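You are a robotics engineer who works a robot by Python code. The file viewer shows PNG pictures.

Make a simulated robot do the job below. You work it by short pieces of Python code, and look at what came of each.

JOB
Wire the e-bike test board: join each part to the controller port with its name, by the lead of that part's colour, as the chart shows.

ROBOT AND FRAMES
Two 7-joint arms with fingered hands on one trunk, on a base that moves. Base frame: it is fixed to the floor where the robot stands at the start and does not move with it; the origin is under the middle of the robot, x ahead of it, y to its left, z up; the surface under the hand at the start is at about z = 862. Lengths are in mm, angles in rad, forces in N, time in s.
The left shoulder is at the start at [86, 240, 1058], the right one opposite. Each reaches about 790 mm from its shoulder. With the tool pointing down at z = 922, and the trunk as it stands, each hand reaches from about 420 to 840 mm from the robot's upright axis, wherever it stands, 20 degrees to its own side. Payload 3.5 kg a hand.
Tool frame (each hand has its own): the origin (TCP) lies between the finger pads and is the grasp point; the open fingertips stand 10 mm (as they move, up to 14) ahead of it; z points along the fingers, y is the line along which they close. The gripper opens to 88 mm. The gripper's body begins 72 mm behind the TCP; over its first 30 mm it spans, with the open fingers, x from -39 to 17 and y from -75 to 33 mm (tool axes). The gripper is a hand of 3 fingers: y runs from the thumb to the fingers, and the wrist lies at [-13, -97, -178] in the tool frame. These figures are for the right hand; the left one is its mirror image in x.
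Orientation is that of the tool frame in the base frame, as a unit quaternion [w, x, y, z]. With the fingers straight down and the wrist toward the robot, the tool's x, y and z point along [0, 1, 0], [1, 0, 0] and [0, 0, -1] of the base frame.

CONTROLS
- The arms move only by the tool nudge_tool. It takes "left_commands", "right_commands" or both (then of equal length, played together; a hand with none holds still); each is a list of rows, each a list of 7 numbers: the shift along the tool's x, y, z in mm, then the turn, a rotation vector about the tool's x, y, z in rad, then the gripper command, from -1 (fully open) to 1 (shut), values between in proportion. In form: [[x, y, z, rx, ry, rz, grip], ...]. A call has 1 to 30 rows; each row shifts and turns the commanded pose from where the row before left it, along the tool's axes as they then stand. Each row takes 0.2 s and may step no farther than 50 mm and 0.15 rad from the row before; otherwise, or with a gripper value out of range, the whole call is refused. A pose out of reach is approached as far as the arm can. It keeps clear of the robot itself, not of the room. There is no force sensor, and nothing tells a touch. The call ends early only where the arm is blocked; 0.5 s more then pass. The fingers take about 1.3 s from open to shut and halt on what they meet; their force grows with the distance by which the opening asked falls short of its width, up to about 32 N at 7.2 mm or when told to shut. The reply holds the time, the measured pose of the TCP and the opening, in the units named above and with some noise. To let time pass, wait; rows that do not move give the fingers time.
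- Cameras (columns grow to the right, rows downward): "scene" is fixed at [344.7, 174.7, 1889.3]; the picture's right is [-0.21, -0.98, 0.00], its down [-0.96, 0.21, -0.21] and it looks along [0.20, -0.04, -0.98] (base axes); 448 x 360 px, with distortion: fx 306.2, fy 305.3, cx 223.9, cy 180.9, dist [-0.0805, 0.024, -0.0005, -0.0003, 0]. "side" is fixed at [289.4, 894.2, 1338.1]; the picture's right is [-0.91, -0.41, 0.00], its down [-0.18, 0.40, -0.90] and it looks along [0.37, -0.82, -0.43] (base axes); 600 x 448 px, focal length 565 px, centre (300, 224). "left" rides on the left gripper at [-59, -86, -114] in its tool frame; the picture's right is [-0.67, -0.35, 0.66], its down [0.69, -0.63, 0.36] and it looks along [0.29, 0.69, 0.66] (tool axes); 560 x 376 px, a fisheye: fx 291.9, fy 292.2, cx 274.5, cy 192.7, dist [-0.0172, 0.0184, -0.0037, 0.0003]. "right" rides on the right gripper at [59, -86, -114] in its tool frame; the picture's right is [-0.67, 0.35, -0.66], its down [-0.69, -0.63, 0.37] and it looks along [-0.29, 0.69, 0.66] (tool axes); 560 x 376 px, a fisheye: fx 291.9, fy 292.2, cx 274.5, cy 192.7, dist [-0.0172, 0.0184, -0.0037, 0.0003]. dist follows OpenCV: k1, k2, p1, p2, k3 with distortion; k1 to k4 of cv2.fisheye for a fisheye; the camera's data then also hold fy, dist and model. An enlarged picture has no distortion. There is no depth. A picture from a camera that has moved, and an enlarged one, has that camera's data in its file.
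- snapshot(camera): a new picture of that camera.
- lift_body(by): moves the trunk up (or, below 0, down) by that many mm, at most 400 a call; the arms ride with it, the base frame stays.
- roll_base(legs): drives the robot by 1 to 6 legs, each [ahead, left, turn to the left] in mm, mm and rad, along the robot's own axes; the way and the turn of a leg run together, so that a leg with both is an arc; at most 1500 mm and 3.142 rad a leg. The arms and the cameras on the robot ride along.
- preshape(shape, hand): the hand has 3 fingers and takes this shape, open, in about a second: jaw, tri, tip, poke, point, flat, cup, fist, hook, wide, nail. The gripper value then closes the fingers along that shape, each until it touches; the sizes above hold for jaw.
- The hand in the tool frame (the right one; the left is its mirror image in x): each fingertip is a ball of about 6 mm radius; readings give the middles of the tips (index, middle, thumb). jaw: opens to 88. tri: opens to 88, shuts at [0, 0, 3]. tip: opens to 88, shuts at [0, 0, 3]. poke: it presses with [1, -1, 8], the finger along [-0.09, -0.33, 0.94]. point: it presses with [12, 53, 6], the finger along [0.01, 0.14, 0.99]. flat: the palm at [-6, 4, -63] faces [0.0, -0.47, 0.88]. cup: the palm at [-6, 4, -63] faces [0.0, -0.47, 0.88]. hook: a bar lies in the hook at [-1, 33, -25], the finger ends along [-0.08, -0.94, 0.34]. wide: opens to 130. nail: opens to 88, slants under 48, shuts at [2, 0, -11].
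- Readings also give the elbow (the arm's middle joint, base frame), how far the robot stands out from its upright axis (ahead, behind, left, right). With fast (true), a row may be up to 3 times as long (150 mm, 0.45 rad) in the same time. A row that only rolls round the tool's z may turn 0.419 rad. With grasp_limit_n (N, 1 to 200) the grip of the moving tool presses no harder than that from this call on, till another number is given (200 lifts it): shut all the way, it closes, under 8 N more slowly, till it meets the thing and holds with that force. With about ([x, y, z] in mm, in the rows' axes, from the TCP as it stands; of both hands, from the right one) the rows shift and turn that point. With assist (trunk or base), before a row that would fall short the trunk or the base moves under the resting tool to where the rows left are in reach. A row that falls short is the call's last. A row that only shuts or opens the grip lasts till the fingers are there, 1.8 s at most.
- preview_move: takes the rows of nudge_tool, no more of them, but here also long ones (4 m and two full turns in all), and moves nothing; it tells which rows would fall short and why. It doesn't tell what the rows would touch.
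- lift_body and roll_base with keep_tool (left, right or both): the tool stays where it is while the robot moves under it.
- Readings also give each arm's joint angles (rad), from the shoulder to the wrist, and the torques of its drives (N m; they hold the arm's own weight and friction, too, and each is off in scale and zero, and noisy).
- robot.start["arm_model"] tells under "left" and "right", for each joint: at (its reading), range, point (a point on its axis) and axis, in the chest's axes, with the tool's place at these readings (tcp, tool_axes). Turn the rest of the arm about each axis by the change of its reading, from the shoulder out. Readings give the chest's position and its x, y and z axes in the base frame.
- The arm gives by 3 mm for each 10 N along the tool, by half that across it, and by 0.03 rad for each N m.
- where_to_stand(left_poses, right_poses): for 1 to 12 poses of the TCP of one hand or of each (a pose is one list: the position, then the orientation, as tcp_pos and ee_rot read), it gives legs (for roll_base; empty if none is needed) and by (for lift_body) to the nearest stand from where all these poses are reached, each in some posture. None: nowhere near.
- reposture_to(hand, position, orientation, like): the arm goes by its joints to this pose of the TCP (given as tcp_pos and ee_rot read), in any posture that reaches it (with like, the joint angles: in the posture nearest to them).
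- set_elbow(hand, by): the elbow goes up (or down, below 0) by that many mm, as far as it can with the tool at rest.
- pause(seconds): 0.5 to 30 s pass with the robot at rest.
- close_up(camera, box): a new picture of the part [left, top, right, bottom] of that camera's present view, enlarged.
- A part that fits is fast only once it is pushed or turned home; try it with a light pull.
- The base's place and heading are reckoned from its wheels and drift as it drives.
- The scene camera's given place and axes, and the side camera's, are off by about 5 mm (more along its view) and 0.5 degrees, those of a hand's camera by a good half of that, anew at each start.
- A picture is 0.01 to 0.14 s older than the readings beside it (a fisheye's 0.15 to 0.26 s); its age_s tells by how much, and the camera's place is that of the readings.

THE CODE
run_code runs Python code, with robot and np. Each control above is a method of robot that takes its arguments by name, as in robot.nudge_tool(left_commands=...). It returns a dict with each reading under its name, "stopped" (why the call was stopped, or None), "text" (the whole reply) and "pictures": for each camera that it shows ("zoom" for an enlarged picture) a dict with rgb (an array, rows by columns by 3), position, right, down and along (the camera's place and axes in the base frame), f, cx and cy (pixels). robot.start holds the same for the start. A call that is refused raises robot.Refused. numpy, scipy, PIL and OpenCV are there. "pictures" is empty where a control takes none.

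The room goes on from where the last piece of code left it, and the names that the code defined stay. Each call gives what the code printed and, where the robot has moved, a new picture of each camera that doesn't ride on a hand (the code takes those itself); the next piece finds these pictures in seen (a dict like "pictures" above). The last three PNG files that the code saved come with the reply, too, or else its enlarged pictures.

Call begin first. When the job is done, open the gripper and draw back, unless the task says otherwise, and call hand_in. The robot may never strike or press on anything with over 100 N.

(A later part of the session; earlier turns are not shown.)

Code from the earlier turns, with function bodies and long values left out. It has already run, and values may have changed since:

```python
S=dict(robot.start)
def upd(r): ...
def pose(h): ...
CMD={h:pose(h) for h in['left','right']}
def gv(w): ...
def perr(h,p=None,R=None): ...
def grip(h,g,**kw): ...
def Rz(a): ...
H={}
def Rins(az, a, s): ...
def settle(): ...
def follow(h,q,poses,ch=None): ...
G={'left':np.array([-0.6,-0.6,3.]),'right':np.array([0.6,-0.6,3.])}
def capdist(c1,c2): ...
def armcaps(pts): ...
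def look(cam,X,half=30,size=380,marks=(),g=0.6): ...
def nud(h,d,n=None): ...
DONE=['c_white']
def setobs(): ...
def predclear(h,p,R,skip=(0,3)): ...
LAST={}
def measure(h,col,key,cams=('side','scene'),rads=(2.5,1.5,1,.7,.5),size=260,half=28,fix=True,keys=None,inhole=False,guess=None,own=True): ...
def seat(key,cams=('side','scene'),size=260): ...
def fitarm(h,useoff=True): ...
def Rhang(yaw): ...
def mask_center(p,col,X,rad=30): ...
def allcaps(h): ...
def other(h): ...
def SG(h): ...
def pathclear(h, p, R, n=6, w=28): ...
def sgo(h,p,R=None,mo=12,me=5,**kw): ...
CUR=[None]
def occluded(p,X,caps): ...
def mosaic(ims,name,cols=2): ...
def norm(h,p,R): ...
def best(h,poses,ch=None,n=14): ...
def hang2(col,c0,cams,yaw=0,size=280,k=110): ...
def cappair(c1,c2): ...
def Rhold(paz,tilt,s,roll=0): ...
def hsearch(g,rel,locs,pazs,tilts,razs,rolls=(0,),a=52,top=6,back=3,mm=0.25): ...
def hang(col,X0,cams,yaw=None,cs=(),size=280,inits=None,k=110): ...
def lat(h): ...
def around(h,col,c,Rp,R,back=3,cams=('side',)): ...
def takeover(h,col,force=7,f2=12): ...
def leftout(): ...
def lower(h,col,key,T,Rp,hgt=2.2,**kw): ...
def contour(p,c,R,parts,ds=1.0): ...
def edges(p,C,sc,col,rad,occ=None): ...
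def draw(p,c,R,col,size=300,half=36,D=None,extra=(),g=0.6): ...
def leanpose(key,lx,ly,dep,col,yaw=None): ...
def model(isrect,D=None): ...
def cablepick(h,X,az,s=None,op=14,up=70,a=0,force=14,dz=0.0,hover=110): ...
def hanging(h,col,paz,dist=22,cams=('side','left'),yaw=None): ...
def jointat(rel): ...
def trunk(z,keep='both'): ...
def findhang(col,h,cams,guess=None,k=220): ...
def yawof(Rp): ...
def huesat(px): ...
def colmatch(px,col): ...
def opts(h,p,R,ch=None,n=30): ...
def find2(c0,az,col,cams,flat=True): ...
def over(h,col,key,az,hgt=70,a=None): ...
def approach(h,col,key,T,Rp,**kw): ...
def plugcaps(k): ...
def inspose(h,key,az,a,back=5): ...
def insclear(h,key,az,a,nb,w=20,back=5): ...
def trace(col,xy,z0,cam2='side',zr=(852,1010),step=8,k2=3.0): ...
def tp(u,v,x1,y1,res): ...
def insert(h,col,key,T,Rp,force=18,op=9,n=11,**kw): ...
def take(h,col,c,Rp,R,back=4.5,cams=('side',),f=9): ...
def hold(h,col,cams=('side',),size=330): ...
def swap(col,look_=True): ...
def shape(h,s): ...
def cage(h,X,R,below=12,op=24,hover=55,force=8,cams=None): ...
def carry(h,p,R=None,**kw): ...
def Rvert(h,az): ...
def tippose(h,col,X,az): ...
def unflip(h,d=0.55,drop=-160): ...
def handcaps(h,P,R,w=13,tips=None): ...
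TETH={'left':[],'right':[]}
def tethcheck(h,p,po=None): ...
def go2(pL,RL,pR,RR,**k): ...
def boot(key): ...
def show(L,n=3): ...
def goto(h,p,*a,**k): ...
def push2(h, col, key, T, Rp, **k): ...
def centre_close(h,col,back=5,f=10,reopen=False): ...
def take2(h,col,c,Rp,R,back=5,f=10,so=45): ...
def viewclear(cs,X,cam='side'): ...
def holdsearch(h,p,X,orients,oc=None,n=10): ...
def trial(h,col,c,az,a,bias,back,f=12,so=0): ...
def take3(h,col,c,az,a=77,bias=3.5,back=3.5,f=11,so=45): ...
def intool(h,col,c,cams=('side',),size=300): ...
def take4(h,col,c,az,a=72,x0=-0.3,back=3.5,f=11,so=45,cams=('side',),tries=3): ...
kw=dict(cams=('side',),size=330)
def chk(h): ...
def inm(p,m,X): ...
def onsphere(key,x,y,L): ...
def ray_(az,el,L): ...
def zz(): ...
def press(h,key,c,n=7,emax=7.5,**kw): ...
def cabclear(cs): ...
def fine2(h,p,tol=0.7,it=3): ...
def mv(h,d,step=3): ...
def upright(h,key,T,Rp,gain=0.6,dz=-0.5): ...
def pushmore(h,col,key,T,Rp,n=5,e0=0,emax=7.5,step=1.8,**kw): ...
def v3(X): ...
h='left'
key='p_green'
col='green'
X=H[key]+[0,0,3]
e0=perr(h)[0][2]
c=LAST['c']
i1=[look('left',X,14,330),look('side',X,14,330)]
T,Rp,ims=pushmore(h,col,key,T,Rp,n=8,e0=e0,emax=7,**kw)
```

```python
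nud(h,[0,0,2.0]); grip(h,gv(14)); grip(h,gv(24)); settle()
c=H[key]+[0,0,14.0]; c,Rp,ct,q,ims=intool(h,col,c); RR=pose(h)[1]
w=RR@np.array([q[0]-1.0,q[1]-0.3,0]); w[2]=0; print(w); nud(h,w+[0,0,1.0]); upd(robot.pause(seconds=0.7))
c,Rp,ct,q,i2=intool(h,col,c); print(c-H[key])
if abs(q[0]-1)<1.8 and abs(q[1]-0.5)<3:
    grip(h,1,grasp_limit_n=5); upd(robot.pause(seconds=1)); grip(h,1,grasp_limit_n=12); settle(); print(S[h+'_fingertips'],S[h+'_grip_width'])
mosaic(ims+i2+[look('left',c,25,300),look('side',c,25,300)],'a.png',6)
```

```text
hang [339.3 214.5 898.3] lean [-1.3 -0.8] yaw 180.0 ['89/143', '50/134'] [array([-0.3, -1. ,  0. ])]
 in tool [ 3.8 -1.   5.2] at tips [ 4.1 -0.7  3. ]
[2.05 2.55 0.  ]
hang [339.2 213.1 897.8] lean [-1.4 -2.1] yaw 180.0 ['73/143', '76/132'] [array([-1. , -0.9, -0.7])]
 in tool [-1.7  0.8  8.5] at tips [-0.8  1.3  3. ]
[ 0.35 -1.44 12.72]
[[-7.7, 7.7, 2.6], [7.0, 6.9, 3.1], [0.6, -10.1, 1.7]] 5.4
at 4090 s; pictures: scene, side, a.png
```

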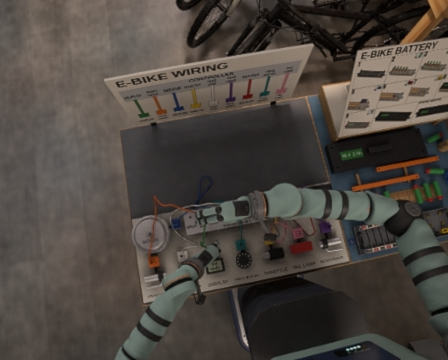

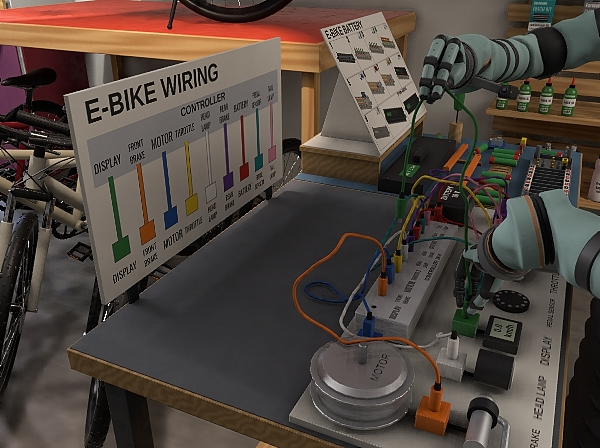

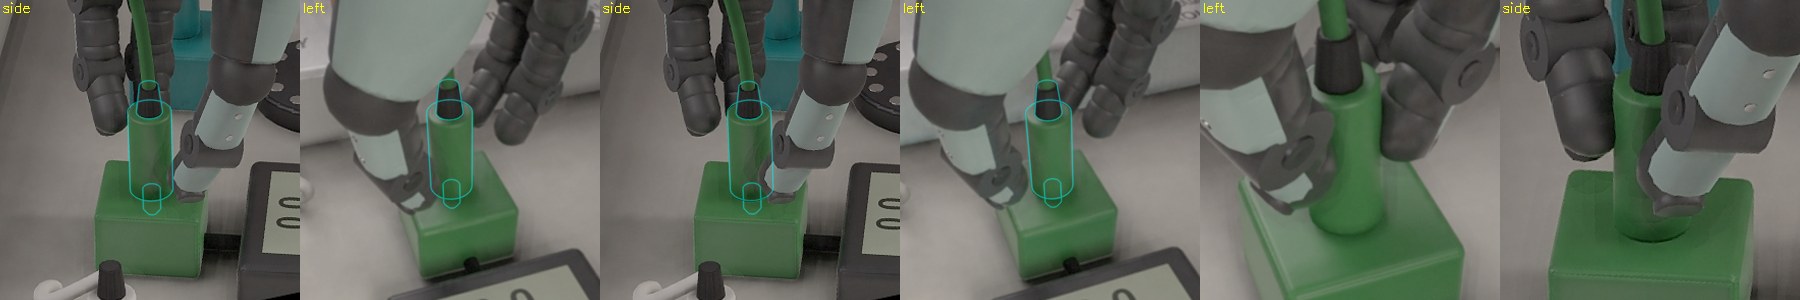

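```python
def v2(X): return [look('left',X,14,300),look('side',X,14,300)]
e0=perr(h)[0][2]; ims=v2(X)
for i in range(4):
    nud(h,[0,0,-1.5]); print(perr(h)[0].round(1),np.array(S[h+'_fingertips'])[:,1])
    if perr(h)[0][2]-e0>4: break
ims+=v2(X)
nud(h,[0,0,perr(h)[0][2]-e0+1.5]); nud(h,[0,0,1.8]); print('pull',perr(h)[0].round(1)); ims+=v2(X)
nud(h,[0,0,-4.0]); nud(h,[0,0,-3.0]); print(perr(h)[0].round(1)); ims+=v2(X); nud(h,[0,0,3.0])
mosaic(ims,'a.png',4)
```

```text
[ 0.5 -1.4  4. ] [  8.5   6.9 -10.1]
[-0.5 -1.2  3.9] [  6.7   5.8 -10.1]
[ 0.  -2.2  4.3] [  6.7   5.8 -10.1]
[-0.5 -2.5  5.4] [  7.6   5.8 -10.1]
pull [ 0.7 -2.4  0.5]
[ 1.  -1.1  6.1]
at 4105 s; pictures: scene, side, a.png
```

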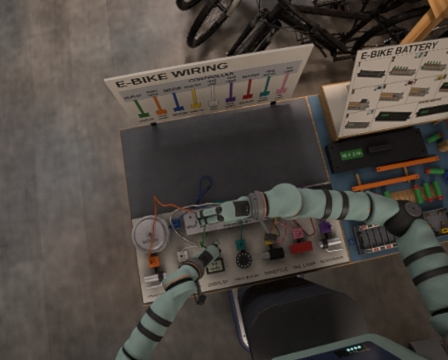

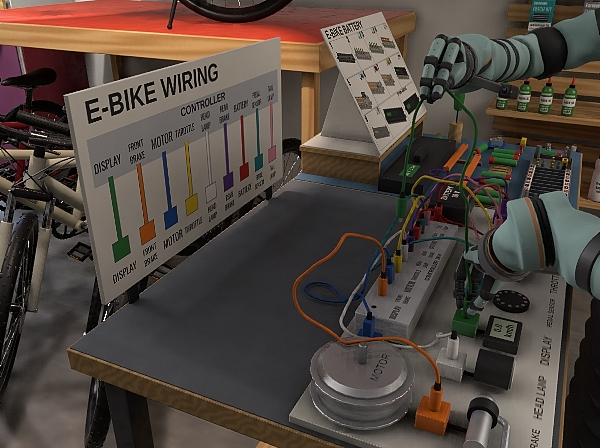

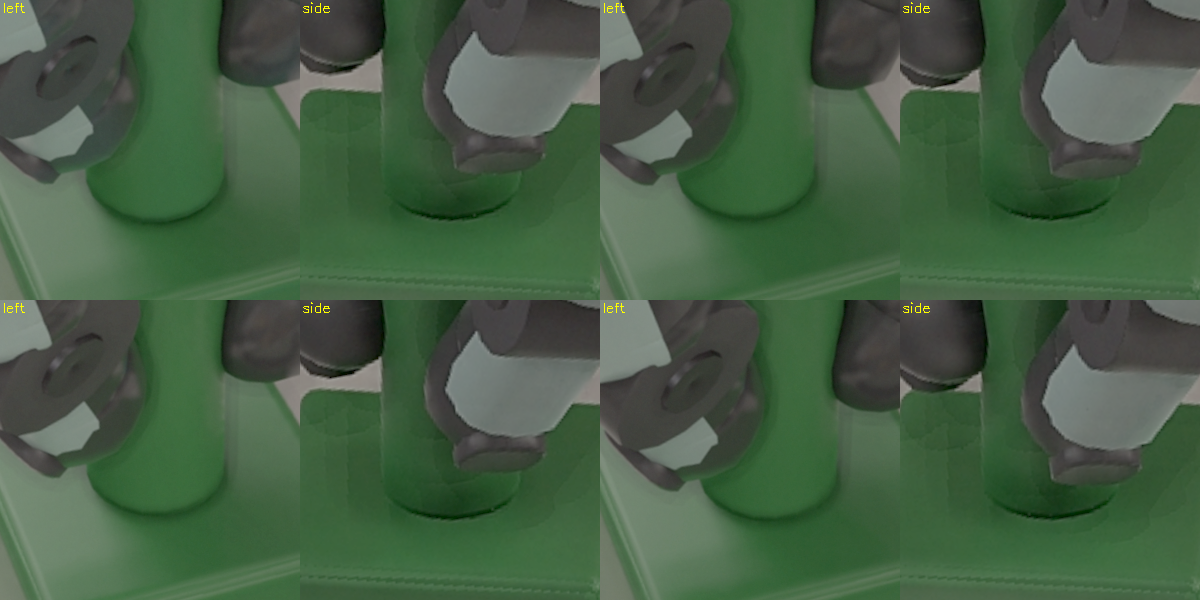

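```python
grip(h,gv(23)); settle(); RR=pose(h)[1]; TETH['left']=[]; TETH['right']=[(boot(key),275)]
goto(h,CMD[h][0]-22*RR[:,2]+[0,0,4],step=6,contact=True,quiet=True); goto(h,CMD[h][0]+[-24,-15,25],step=8,quiet=True); settle()
DONE.append(key); setobs(); CUR[0]=None; print(pose(h)[0],S[h+'_joint angles'])
RT=Rins(145,69,-1); Y0=np.array([452,208,1029.])
way=[(np.array([305,240,1000.]),Rins(200,75,-1)),(np.array([330,310,1060.]),Rins(180,72,-1)),(np.array([410,300,1075.]),RT),(np.array([420,240,1040.]),RT),(Y0,RT),(H['c_green']+[0,0,15],Rins(135,78,-1))]
os_=follow(h,S[h+'_joint angles'],way)
for o in os_: print(round(o[0],2),round(o[1],1),o[2].round(2),o[3][3].round(0))
for paz in (175,190,200):
    RH_=Rhold(paz,0,1,-60); pR=CMD['right'][0]; o=follow('right',S['right_joint angles'],[(pR,RH_)])[0]; Y=pR+Rz(paz-175)@np.array([38,-4,-151.])
    print(paz,round(o[0],2),Y.round(0),round(capdist(handcaps('right',pR,RH_,3)+armcaps(o[3]),handcaps('left',Y+[0,0,3],RT,26)+armcaps(os_[-2][3])),1))
mosaic(seat(key)+[look('side',H[key]+[60,0,130],160,400)],'a.png',3)
```

```text
[310.6 201.4 950.9] [0.037, 1.105, -0.506, 2.353, 1.114, -0.976, 0.141]
0.08 0.0 [ 0.06  1.37 -0.42  2.43  1.34 -0.92 -0.1 ] [  52.  533. 1213.]
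0.14 0.0 [-0.03  1.66 -0.18  2.19  2.27 -0.91 -1.1 ] [  43.  542. 1303.]
0.27 0.0 [ 0.59  1.22 -0.45  1.7   2.59 -1.8  -1.28] [ 154.  505. 1214.]
0.37 0.0 [ 0.61  1.05 -0.5   1.73  2.4  -1.73 -1.2 ] [ 179.  478. 1175.]
0.5 0.0 [ 0.71  0.91 -0.54  1.6   2.32 -1.75 -1.18] [ 211.  446. 1160.]
0.53 0.0 [ 0.73  0.74 -0.63  1.12  2.31 -2.01 -1.48] [ 230.  404. 1131.]
175 0.74 [ 453.  208. 1029.] 25.6
190 0.68 [ 453.  218. 1029.] 24.8
200 0.6 [ 451.  224. 1029.] 24.6
p_green shoulder-hole [-0.    0.03  0.25] lean [ 0.2 -0.8] ['84/143', '23/89']
at 4114 s; pictures: scene, side, a.png
```

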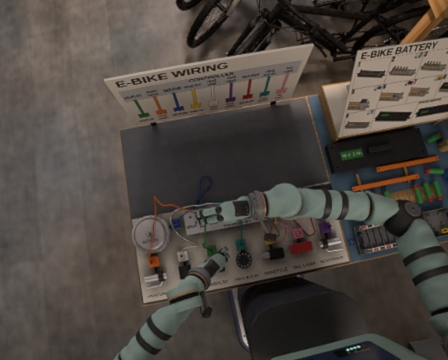

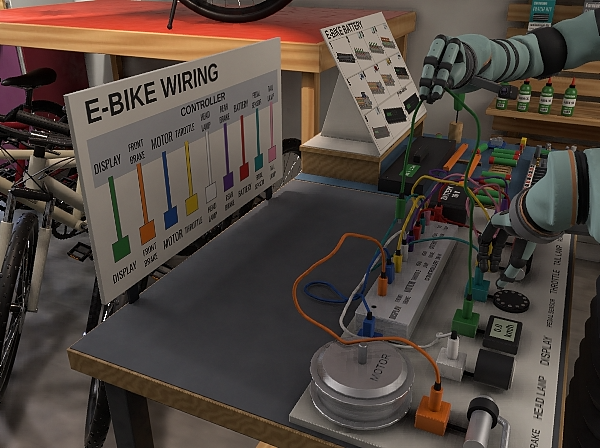

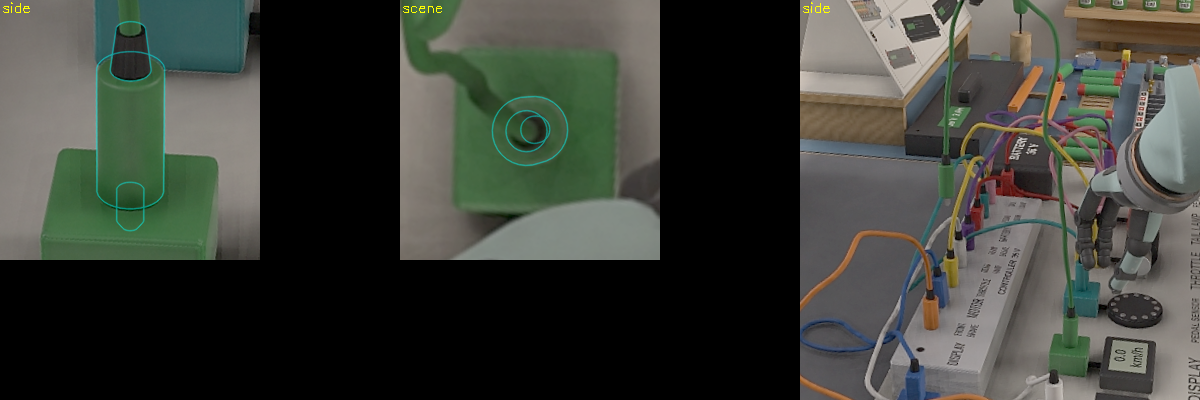

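```python
way=[(np.array([308,255,975.]),Rins(195,78,-1)),(np.array([335,315,1030.]),Rins(175,75,-1)),(np.array([405,300,1070.]),RT),(np.array([415,245,1050.]),RT)]
for o in follow(h,S[h+'_joint angles'],way): print(round(o[0],2),round(o[1],1),o[2].round(2),o[3][3].round(0))
cY,_,i2=hang('green',Y0,('side','left'))
for p,R_ in way: print(sgo(h,p,R_,step=10),S[h+'_joint angles'])
grip(h,gv(26)); upd(robot.pause(seconds=1.5))
cY2,_,i3=hang('green',cY,('side','left','scene')); mosaic(i2+i3,'a.png',5)
```

```text
0.18 0.0 [ 0.1   1.4  -0.51  2.3   1.53 -0.83 -0.4 ] [  57.  535. 1221.]
0.27 0.0 [ 0.13  1.55 -0.36  2.08  2.3  -1.06 -1.15] [  60.  541. 1270.]
0.28 0.0 [ 0.57  1.24 -0.46  1.72  2.59 -1.77 -1.31] [ 150.  508. 1216.]
0.36 0.0 [ 0.62  1.09 -0.5   1.75  2.43 -1.71 -1.2 ] [ 175.  485. 1185.]
hang [ 449.   185.2 1016.3] lean [-0.5  4.9] yaw 0.0 ['115/144', '5/118'] [array([ 0.4,  1. , -0.3])]
(127.2, 15.8) [0.08, 1.393, -0.478, 2.318, 1.534, -0.853, -0.382]
(116.7, 48.9) [0.098, 1.534, -0.302, 2.098, 2.285, -1.093, -1.112]
(65.8, 91.0) [0.588, 1.279, -0.494, 1.738, 2.597, -1.717, -1.326]
(37.0, 100.1) [0.651, 1.148, -0.564, 1.775, 2.443, -1.637, -1.236]
hang [ 454.5  161.1 1004.6] lean [-1.4  7.2] yaw 0.1 ['51/146', '42/145', '5/95'] [array([-0.7, -2.8,  3.9])]
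at 4130 s; pictures: scene, side, a.png
```

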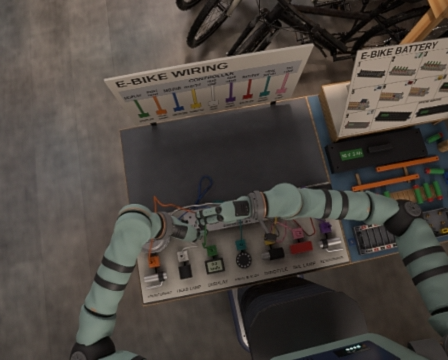

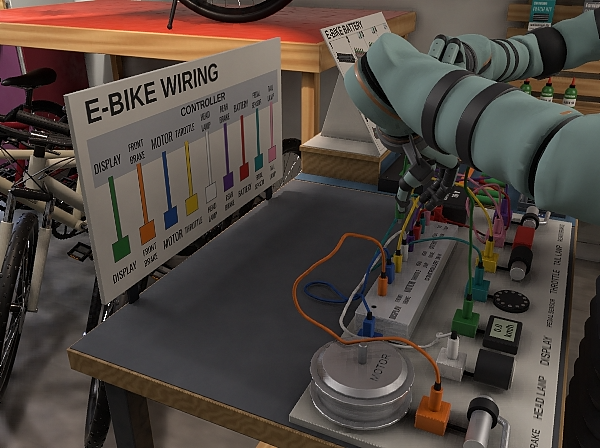

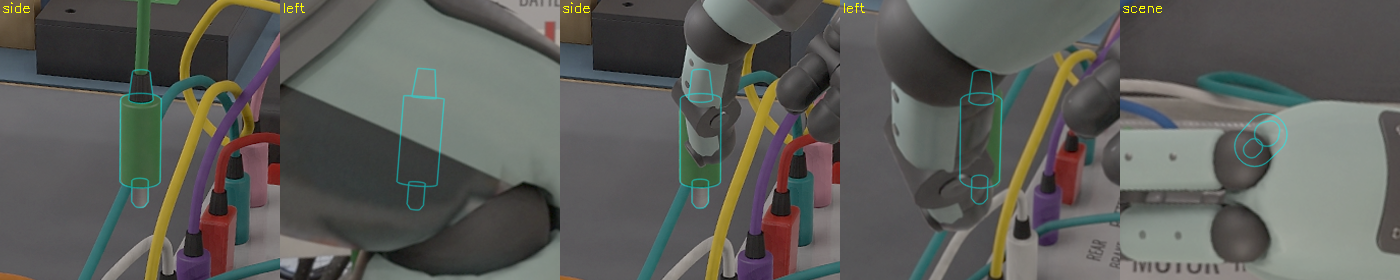

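```python
c=np.array([446,200,1023.]); zt=RT[:,2]*[1,1,0]; zt/=np.linalg.norm(zt); grip(h,gv(40))
print(sgo(h,c+[0,0,3.5]-RT@G[h]-zt*14,RT,step=6)); upd(robot.pause(seconds=1.5))
c,Rp,ct,q,ims=intool(h,'green',c); mosaic(ims+[look('right',c,40,300)],'a.png',3)
```

```text
(18.3, 73.6)
hang [ 448.5  188.1 1017.5] lean [-1.1  5.2] yaw 180.0 ['63/144', '44/142'] [array([1.4, 0.1, 0.4])]
 in tool [17.2  8.9 20.4] at tips [25.3 10.2  3. ]
at 4139 s; pictures: scene, side, a.png
```

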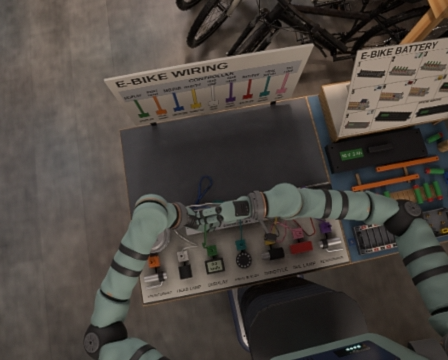

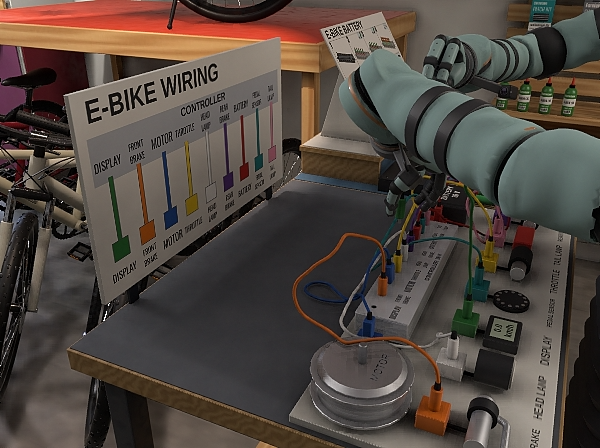

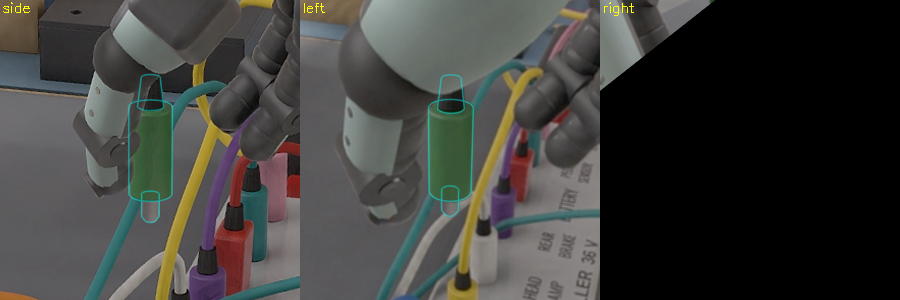

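```python
for az in (125,135,145):
    R_=Rins(az,69,-1); print(az,pathclear(h,c+[0,0,3.5]-R_@G[h],R_),round(follow(h,S[h+'_joint angles'],[(c,R_)])[0][0],2))
RT=Rins(132,69,-1); zt=RT[:,2]*[1,1,0]; zt/=np.linalg.norm(zt)
print(sgo(h,c+[0,0,3.5]-RT@G[h]-zt*22,RT,step=5))
ims=take4(h,'green',c,132,a=69,so=0,x0=0.3); mosaic(ims,'a.png',4); chk(h); print(S[h+'_fingertips'])
```

```text
125 (16.3, 67.7) 0.36
135 (14.5, 67.3) 0.46
145 (9.8, 66.6) 0.58
(17.9, 70.1)
hang [ 449.4  187.2 1019.7] lean [-0.4  4.1] yaw 0.0 ['109/143', '59/138'] [array([ 2.4, -0.3,  0.4])]
 in tool [ 1.4 -1.5  5.3] at tips [ 2.5 -1.4  3. ]
hang [ 456.5  186.9 1021.8] lean [-0.8  3.6] yaw 0.0 ['106/144', '45/139'] [array([ 2. , -0. ,  0.1])]
 in tool [ 3.6 -2.6  3.9] at tips [ 4.  -2.6  3. ]
hang [ 460.8  187.6 1024.2] lean [-0.9  3.3] yaw 0.0 ['96/144', '35/140'] [array([ 0.8, -0.4,  0.6])]
 in tool [ 3.6 -2.6  0.5] at tips [ 2.5 -2.7  3. ]
Traceback (most recent call last):
  File "code497", line 5, in <module>
    ims=take4(h,'green',c,132,a=69,so=0,x0=0.3); mosaic(ims,'a.png',4); chk(h); print(S[h+'_fingertips'])
  File "code275", line 16, in take4
    else: raise Bad('cannot centre')
          ^^^^^^^^^^^^^^^^^^^^^^^^^^
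Bad: cannot centre
at 4158 s; pictures: scene, side, a.png
```

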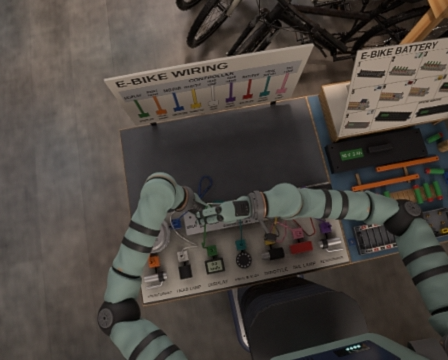

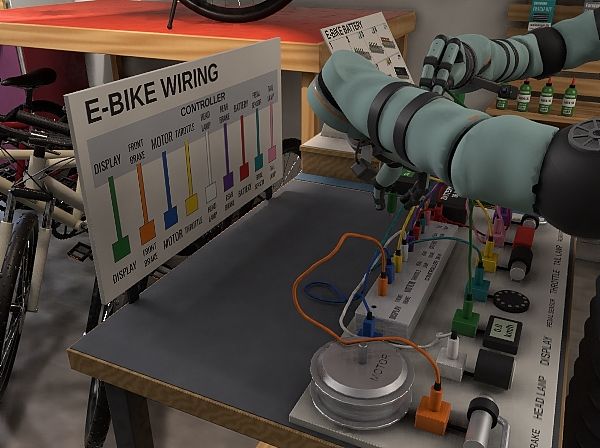

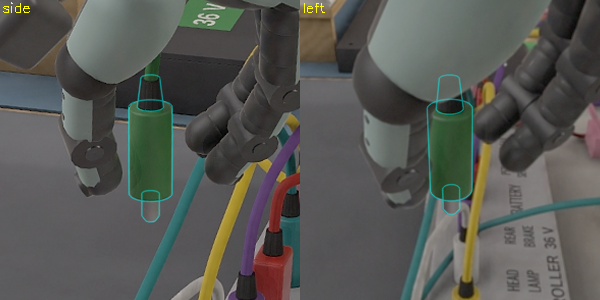

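```python
RT=Rins(132,58,-1); c=np.array([452,187,1019.]); print(pathclear(h,c+[0,0,3.5]-RT@G[h],RT),follow(h,S[h+'_joint angles'],[(c,RT)])[0][:3])
goto(h,c+[0,0,3.5]-RT@G[h]-zt*4,RT,step=4,astep=0.05,quiet=True); upd(robot.pause(seconds=2))
c,Rp,ct,q,ims=intool(h,'green',c); mosaic(ims,'b.png',2)
ims=take4(h,'green',c,132,a=58,so=0,x0=0.3,back=3); mosaic(ims,'a.png',4); chk(h); print(S[h+'_fingertips'])
```

```text
(23.1, 66.6) (np.float64(0.47300227555151864), np.float64(5.60180250789528e-13), array([ 0.69,  0.88, -0.56,  1.56,  2.39, -1.73, -1.52]))
hang [ 448.3  192.4 1019.4] lean [-0.   4.5] yaw 180.0 ['109/143', '84/143'] [array([2.3, 0.1, 0.1])]
 in tool [-4.3 -0.3  4.8] at tips [-3.  -0.2  3. ]
hang [ 447.3  192.9 1019.7] lean [-0.7  4.3] yaw 0.0 ['100/143', '79/144'] [array([ 2.2,  0.5, -0.7])]
 in tool [-2.   1.9  4.5] at tips [-1.  2.  3.]
x0 0.3 y [ 8.6  3.9 -8.6] w 0.8
hang [ 446.7  194.1 1020.1] lean [2.4 4.6] yaw 179.9 ['94/143', '86/144'] [array([ 2. ,  0.8, -1.4])]
 in tool [-2.5  0.6  4.1] at tips [-1.8  0.8  3. ]
hang [ 446.6  194.2 1020.2] lean [2.1 4.6] yaw 179.9 ['88/143', '72/144'] [array([ 1.5,  0.7, -1.1])]
 in tool [0.3 0.4 4.1] at tips [1.1 0.5 3. ]
x0 -1.8 y [10.   8.6 -7.6] w 6.6
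hold [ 444.9  194.6 1020.6] a=68 side=-7 lat [-1.5 -1.   2.3] tips along [3.2 0.6] radial [ 8.8 11.1] opp 145 w 6.6 ['69/140', '82/139'] sh [ 1.6  0.6 -1. ]
w 6.6 [ 9.2  8.6 -7.9]
[[-7.7, 9.2, 3.3], [7.7, 8.6, 2.2], [0.9, -7.9, 1.6]]
at 4194 s; pictures: scene, side, b.png, a.png
```

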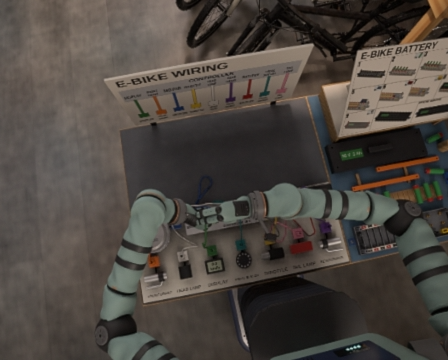

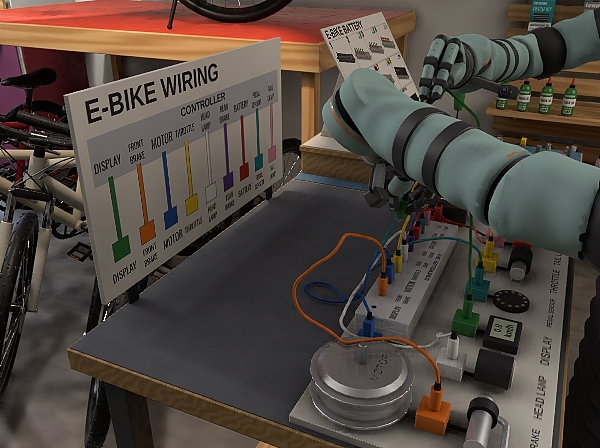

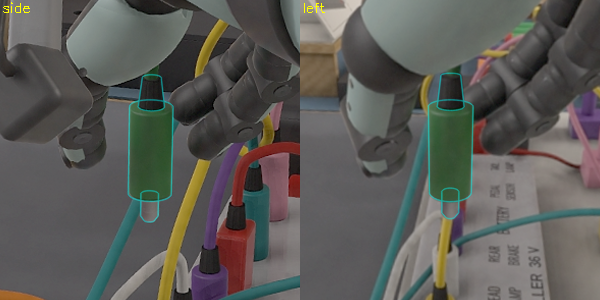

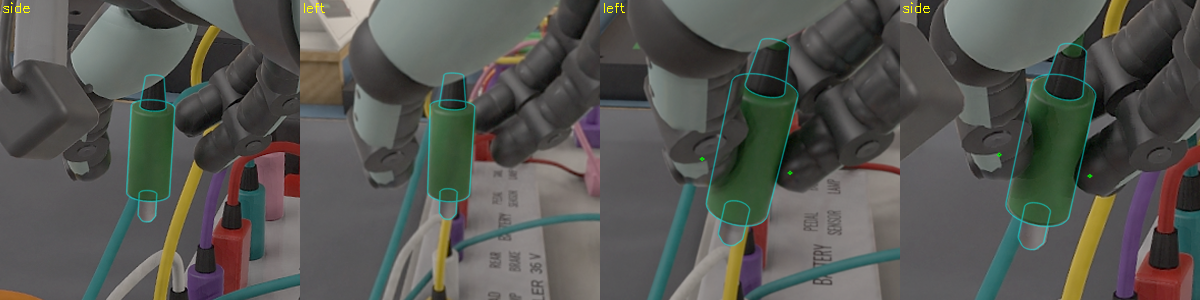

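```python
key='c_green'; TETH['left']=[('other',152)]; TETH['right']=[('other',152),(boot('p_green'),275)]
RH2=Rhold(175,0,1,-38); pL,RL=tippose(h,col,(428,255,995),-45); print(pL); pR=np.array([410,185,1135.])
o=follow('right',S['right_joint angles'],[(pR,RH2),(pR+[0,-35,0],Rhold(175,0,1,-10))]); print([(round(a[0],2),a[2].round(2)) for a in o])
go2(pL,RL,pR,RH2,step=6,astep=0.05); chk(h)
TETH['left']=[(boot('p_green'),380)]; TETH['right']=[]
grip('right',gv(50)); upd(robot.pause(seconds=1.0)); chk(h)
X=pose('right')[0]; mosaic([look('right',X,70,400),look('scene',X,130,400),look('left',X,110,400)],'a.png',3)
```

```text
[ 428.77  256.67 1019.87]
[(np.float64(0.86), array([ 1.52,  0.51, -1.52,  1.63, -0.21,  0.06,  1.7 ])), (np.float64(0.54), array([ 2.12,  0.41, -2.02,  1.58, -0.04,  0.29,  1.95]))]
go2 38 67 6.3 0.0 [1.3 1.8]
w 6.3 [10.1  8.2 -7.4]
w 7.6 [ 9.5  8.2 -8.1]
at 4202 s; pictures: scene, side, a.png
```

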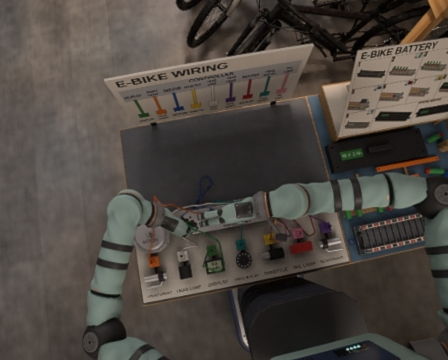

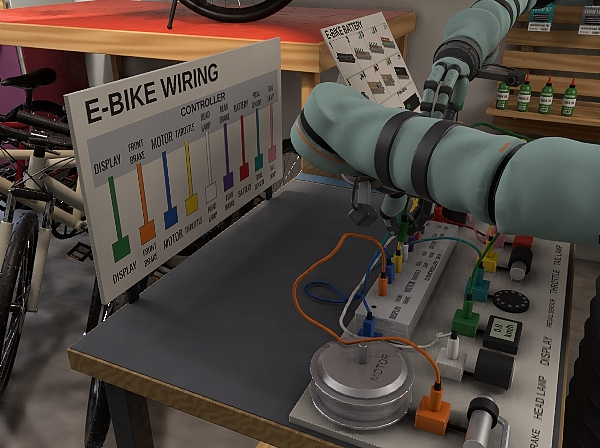

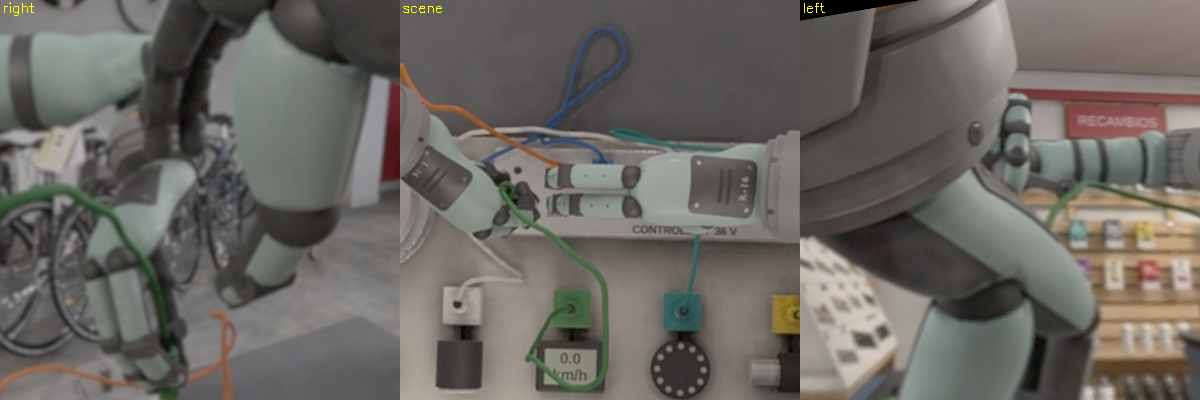

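```python
goto('right',(430,120,1180),RH2,step=10,quiet=True)
RV=Rhold(200,0,1,-15); pV=np.array([590,40,1000.]); wayR=[(np.array([560,50,1140.]),RV),(pV,RV)]
print([(round(a[0],2),a[2].round(2),a[3][3].round(0)) for a in follow('right',S['right_joint angles'],wayR)])
for p,R_ in wayR: print(sgo('right',p,R_),S['right_joint angles'],S['right_elbow'])
CUR[0]=key; chk(h)
pL,RL=tippose(h,col,H[key]+[-22,14,45],-45); print(predclear(h,*tippose(h,col,H[key]+[0,0,-8],-45)),predclear(h,*tippose(h,col,H[key]+[-22,14,12],-45)))
print(sgo(h,pL,RL,step=6,me=0)); settle(); chk(h); print(S[h+'_joint angles'])
X=H[key]+[0,0,20]; mosaic([look('right',X,60,400),look('side',X,70,400),look('left',X,60,400),look('scene',X,90,400)],'a.png',4)
```

```text
[(np.float64(0.09), array([ 1.67,  0.11, -1.73,  0.13, -0.78,  1.88,  0.91]), array([ 327., -145., 1293.])), (np.float64(0.09), array([ 1.46,  0.08, -1.62,  0.13, -0.81,  1.68,  0.82]), array([ 322., -154., 1232.]))]
Traceback (most recent call last):
  File "code500", line 4, in <module>
    for p,R_ in wayR: print(sgo('right',p,R_),S['right_joint angles'],S['right_elbow'])
                            ~~~^^^^^^^^^^^^^^
  File "code78", line 15, in sgo
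    goto(h,p,R,quiet=True,**kw); return dm,em
    ~~~~^^^^^^^^^^^^^^^^^^^^^^^
  File "code240", line 3, in goto
    try: return goto0(h,p,*a,**k)
                ~~~~~^^^^^^^^^^^^
  File "code20", line 11, in goto
    if not t.startswith('every row'): raise Bad(t)
                                      ^^^^^^^^^^^^
Bad: right hand would fall short: row 7 (row 7: the arm is stretched; short by 10.0 mm and 0.035 rad; the last pose is in reach with the trunk moved by -50.0 mm; with assist the robot looks for a place from which the rows are in reach)
right fingertips at the last pose, as now bent (base frame): [[544.0, 78.0, 1145.0], [557.0, 83.0, 1146.0], [571.0, 23.0, 1131.0]]
at 4204 s; pictures: scene, side
```

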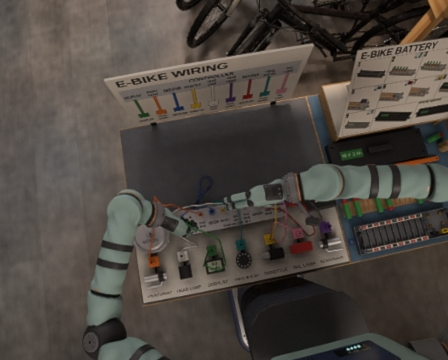

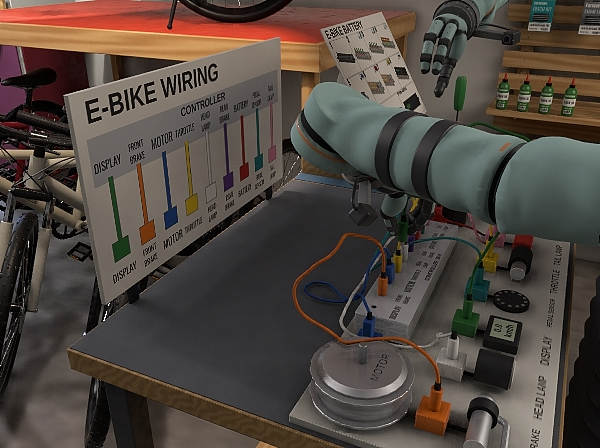

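```python
RV=Rhold(183,0,1,-15); pV=np.array([580,20,1000.]); wayR=[(np.array([545,30,1140.]),RV),(pV,RV)]
print([(round(a[0],2),a[2].round(2),a[3][3].round(0)) for a in follow('right',S['right_joint angles'],wayR)])
for p,R_ in wayR: print(sgo('right',p,R_),S['right_joint angles'],S['right_elbow'])
CUR[0]=key; chk(h)
pL,RL=tippose(h,col,H[key]+[-22,14,45],-45); print(predclear(h,*tippose(h,col,H[key]+[0,0,-8],-45)),predclear(h,*tippose(h,col,H[key]+[-22,14,12],-45)))
print(sgo(h,pL,RL,step=6,me=0)); settle(); chk(h); print(S[h+'_joint angles'])
X=H[key]+[0,0,20]; mosaic([look('right',X,60,400),look('side',X,70,400),look('left',X,60,400),look('scene',X,90,400)],'a.png',4)
```

```text
[(np.float64(0.79), array([ 1.73,  0.56, -1.77,  1.01, -0.5 ,  1.05,  1.48]), array([ 335., -268., 1350.])), (np.float64(0.1), array([ 1.41,  0.11, -1.7 ,  0.14, -0.66,  1.45,  1.06]), array([ 322., -168., 1218.]))]
(145.5, 165.0) [1.735, 0.585, -1.749, 1.052, -0.513, 1.028, 1.506] [333.7, -275.2, 1351.7]
(218.5, 102.7) [1.429, 0.131, -1.777, 0.187, -0.579, 1.419, 1.066] [326.6, -173.9, 1218.9]
w 6.2 [ 9.8  7.9 -8. ]
([(4.3, 'm', 'c_orange'), (4.4, 'm', 'c_orange'), (10.3, 'm', 'a_c_orange')], 0.35, 0.0) ([(29.0, 'm', 'c_orange'), (32.7, 'm', 'ctrl'), (33.9, 'm', 'a_c_orange')], 0.3, 0.0)
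(217.8, 37.2)
w 4.7 [ 9.8  7.9 -8. ]
[0.677, 0.962, -0.648, 1.312, 2.613, -1.939, -1.573]
at 4210 s; pictures: scene, side, a.png
```

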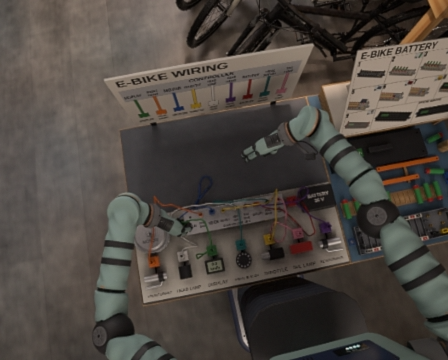

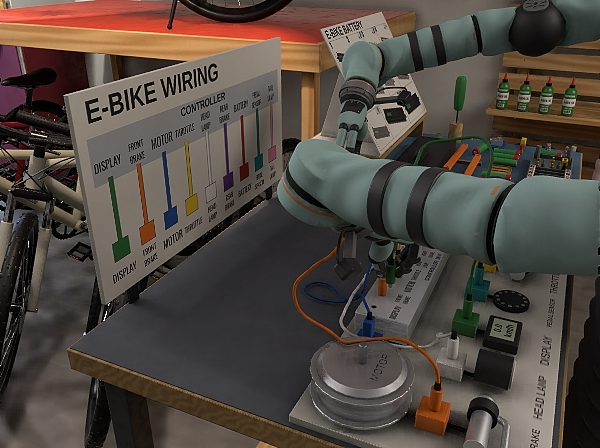

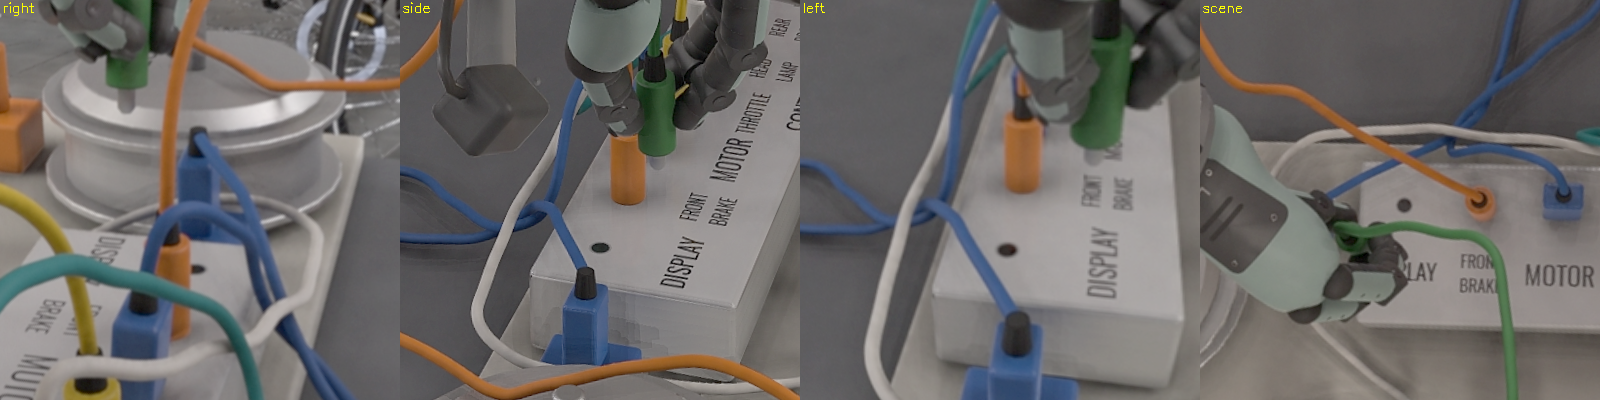

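```python
ims=hold(h,col,size=300)
pL,RL=tippose(h,col,H[key]+[-22,0,11],-45); goto(h,pL,RL,step=5,quiet=True); chk(h)
pL,RL=tippose(h,col,H[key]+[-2,0,8],-45); goto(h,pL,RL,step=3,quiet=True); settle(); chk(h); print(S[h+'_joint angles'])
T,Rp,ims=measure(h,col,key,cams=('side',),size=330); X=H[key]+[0,0,3]
mosaic(ims+[look('right',X,14,330),look('side',X,14,330),look('right',X+[0,0,20],60,330),look('side',X+[0,0,20],70,330),look('scene',X+[0,0,20],60,330)],'a.png',4)
```

```text
hold [434.3 274.6 964.2] a=70 side=-4 lat [-3.6  0.9  3. ] tips along [ 1.4 -0.1] radial [ 7.2 12.2] opp 164 w 4.7 ['74/137', '92/137'] sh [ 2.5  0.2 -0.2]
w 4.7 [ 9.8  7.9 -8. ]
w 4.6 [ 9.8  7.9 -8. ]
[0.707, 0.848, -0.668, 1.196, 2.459, -1.892, -1.621]
tip [-1.7  0.2  8.4] lean [ 0.2 -0.7] 68/137 87/137 a=70 ct [-2.7  2.5  2.3] sh [ 2.3  0.8 -1.1][1] w 4.6 err [-0.8 -0.8  0.7] tq 15.9
at 4215 s; pictures: scene, side, a.png
```

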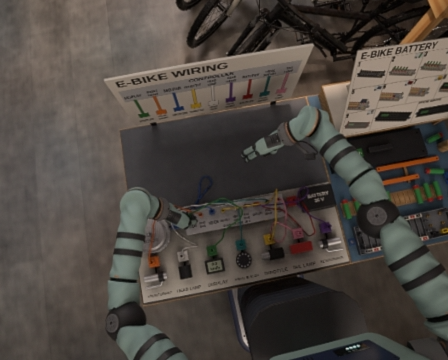

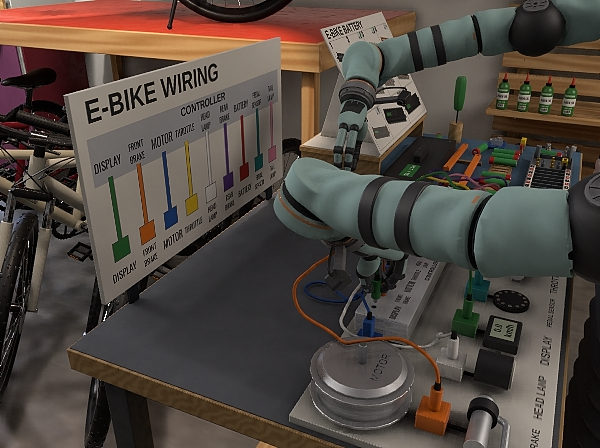

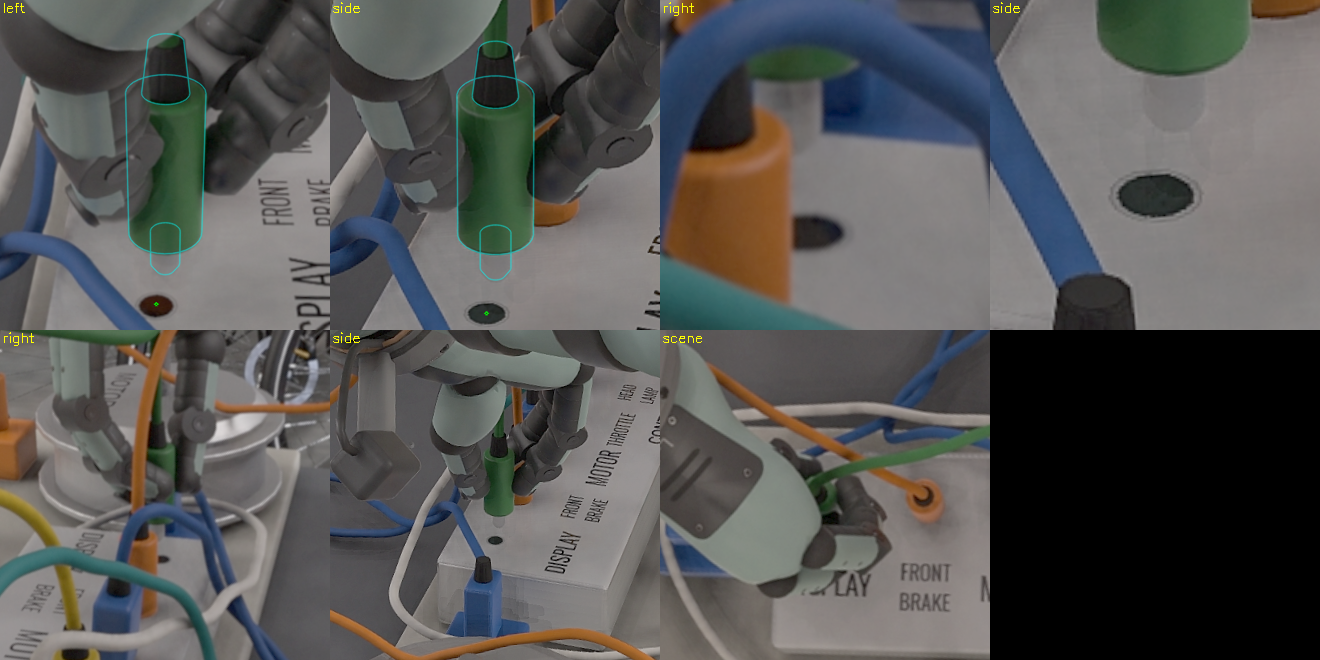

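```python
nud(h,[1.5,0,-5.3]); chk(h); T,Rp,ims=measure(h,col,key,cams=('side',),size=330)
mosaic(ims+[look('right',X,14,330),look('side',X,14,330),look('left',X,14,330)],'a.png',5)
```

```text
w 6.4 [ 9.8  6.6 -7.5]
tip [ 2.  -1.6  2.1] lean [1.5 1.2] 61/139 82/138 a=70 ct [-0.7  2.9  3.6] sh [ 2.2  0.8 -1. ][0] w 6.4 err [-0.4 -1.3  0.1] tq 15.7
at 4216 s; pictures: scene, side, a.png
```

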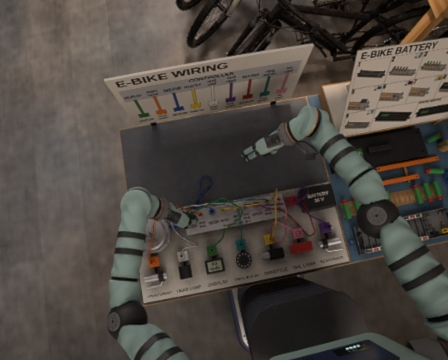

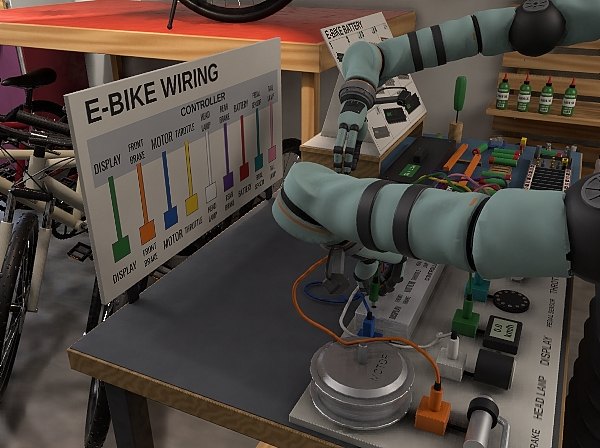

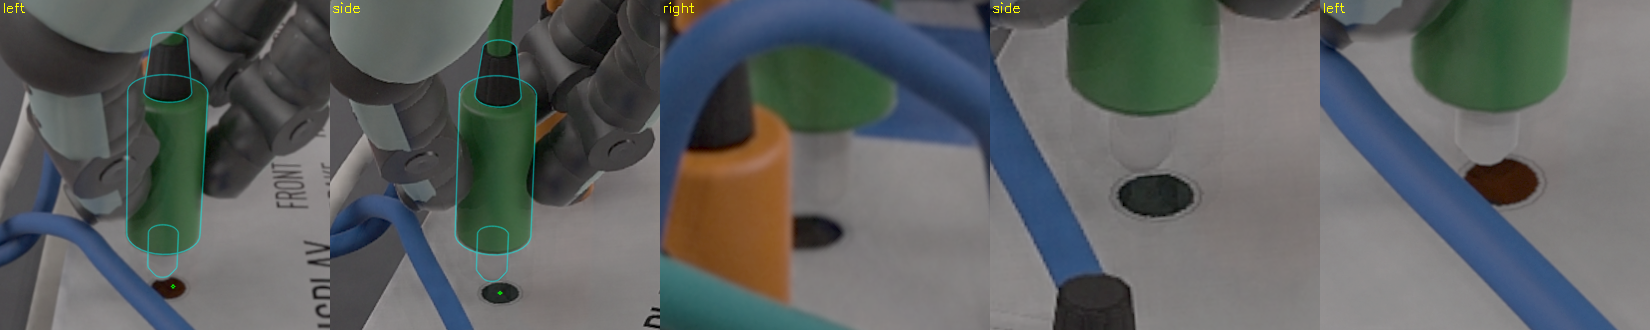

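```python
nud(h,[-1.2,0.1,-1.8]); chk(h); T,Rp,ims=measure(h,col,key,cams=('side',),size=330)
mosaic(ims+[look('right',X,14,330),look('side',X,14,330),look('left',X,14,330)],'a.png',5)
```

```text
w 6.4 [ 9.8  6.6 -7.5]
tip [ 0.5 -0.8  1.1] lean [1.4 1.3] 67/139 87/138 a=70 ct [-1.1  2.8  2.5] sh [ 2.2  1.  -1.4][0] w 6.4 err [-0.2 -1.5  0.5] tq 15.7
at 4217 s; pictures: scene, side, a.png
```

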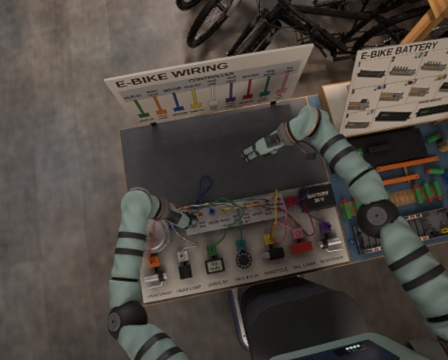

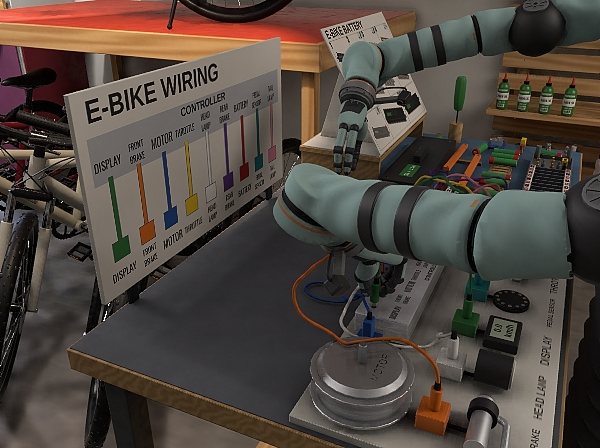

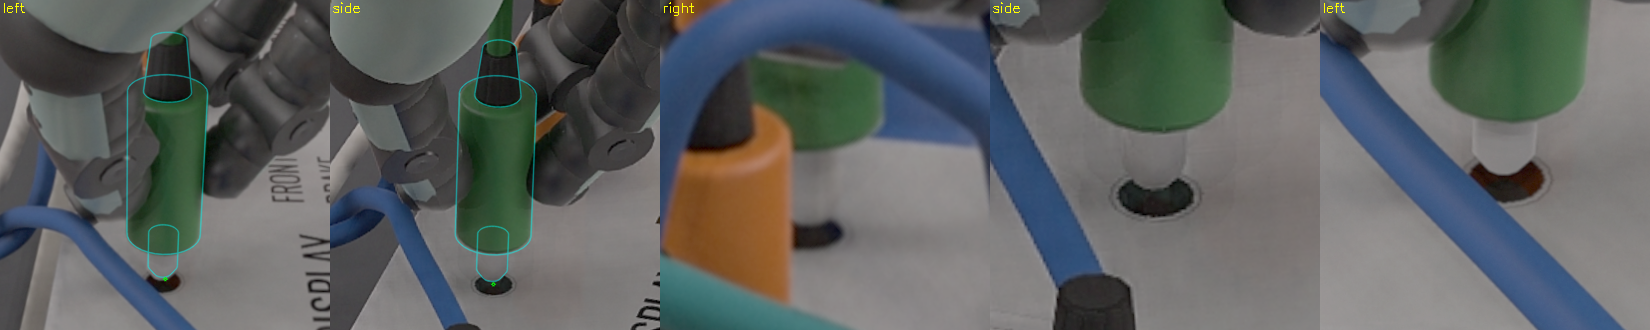

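```python
e0=perr(h)[0][2]; c=LAST['c']; nud(h,[-0.1,0.1,-1.8]); nud(h,[0,0,-1.6]); chk(h); i1=[look('right',X,14,330),look('side',X,14,330)]
T,Rp,ims=measure(h,col,key,guess=(c-[0,0,3.0],Rp),fix=False,**kw)
if H[key][2]-T[2]>0.8 and np.linalg.norm((T-H[key])[:2])<1.5:
    grip(h,1,grasp_limit_n=12); T,Rp,ims=pushmore(h,col,key,T,Rp,n=8,e0=e0,emax=7,**kw)
mosaic(i1+ims+[look('right',X,14,330),look('side',X,14,330)],'a.png',3)
```

```text
w 5.7 [12.8  5.3 -6.7]
tip [ 0.8 -2.4 -2.4] lean [6.5 1.7] 89/137 98/136 a=73 ct [-1.1  6.   6. ] sh [ 2.2  0.4 -0.3][] w 5.7 err [-0.3  0.5  2.2] tq 14.2
at 4219 s; pictures: scene, side, a.png
```

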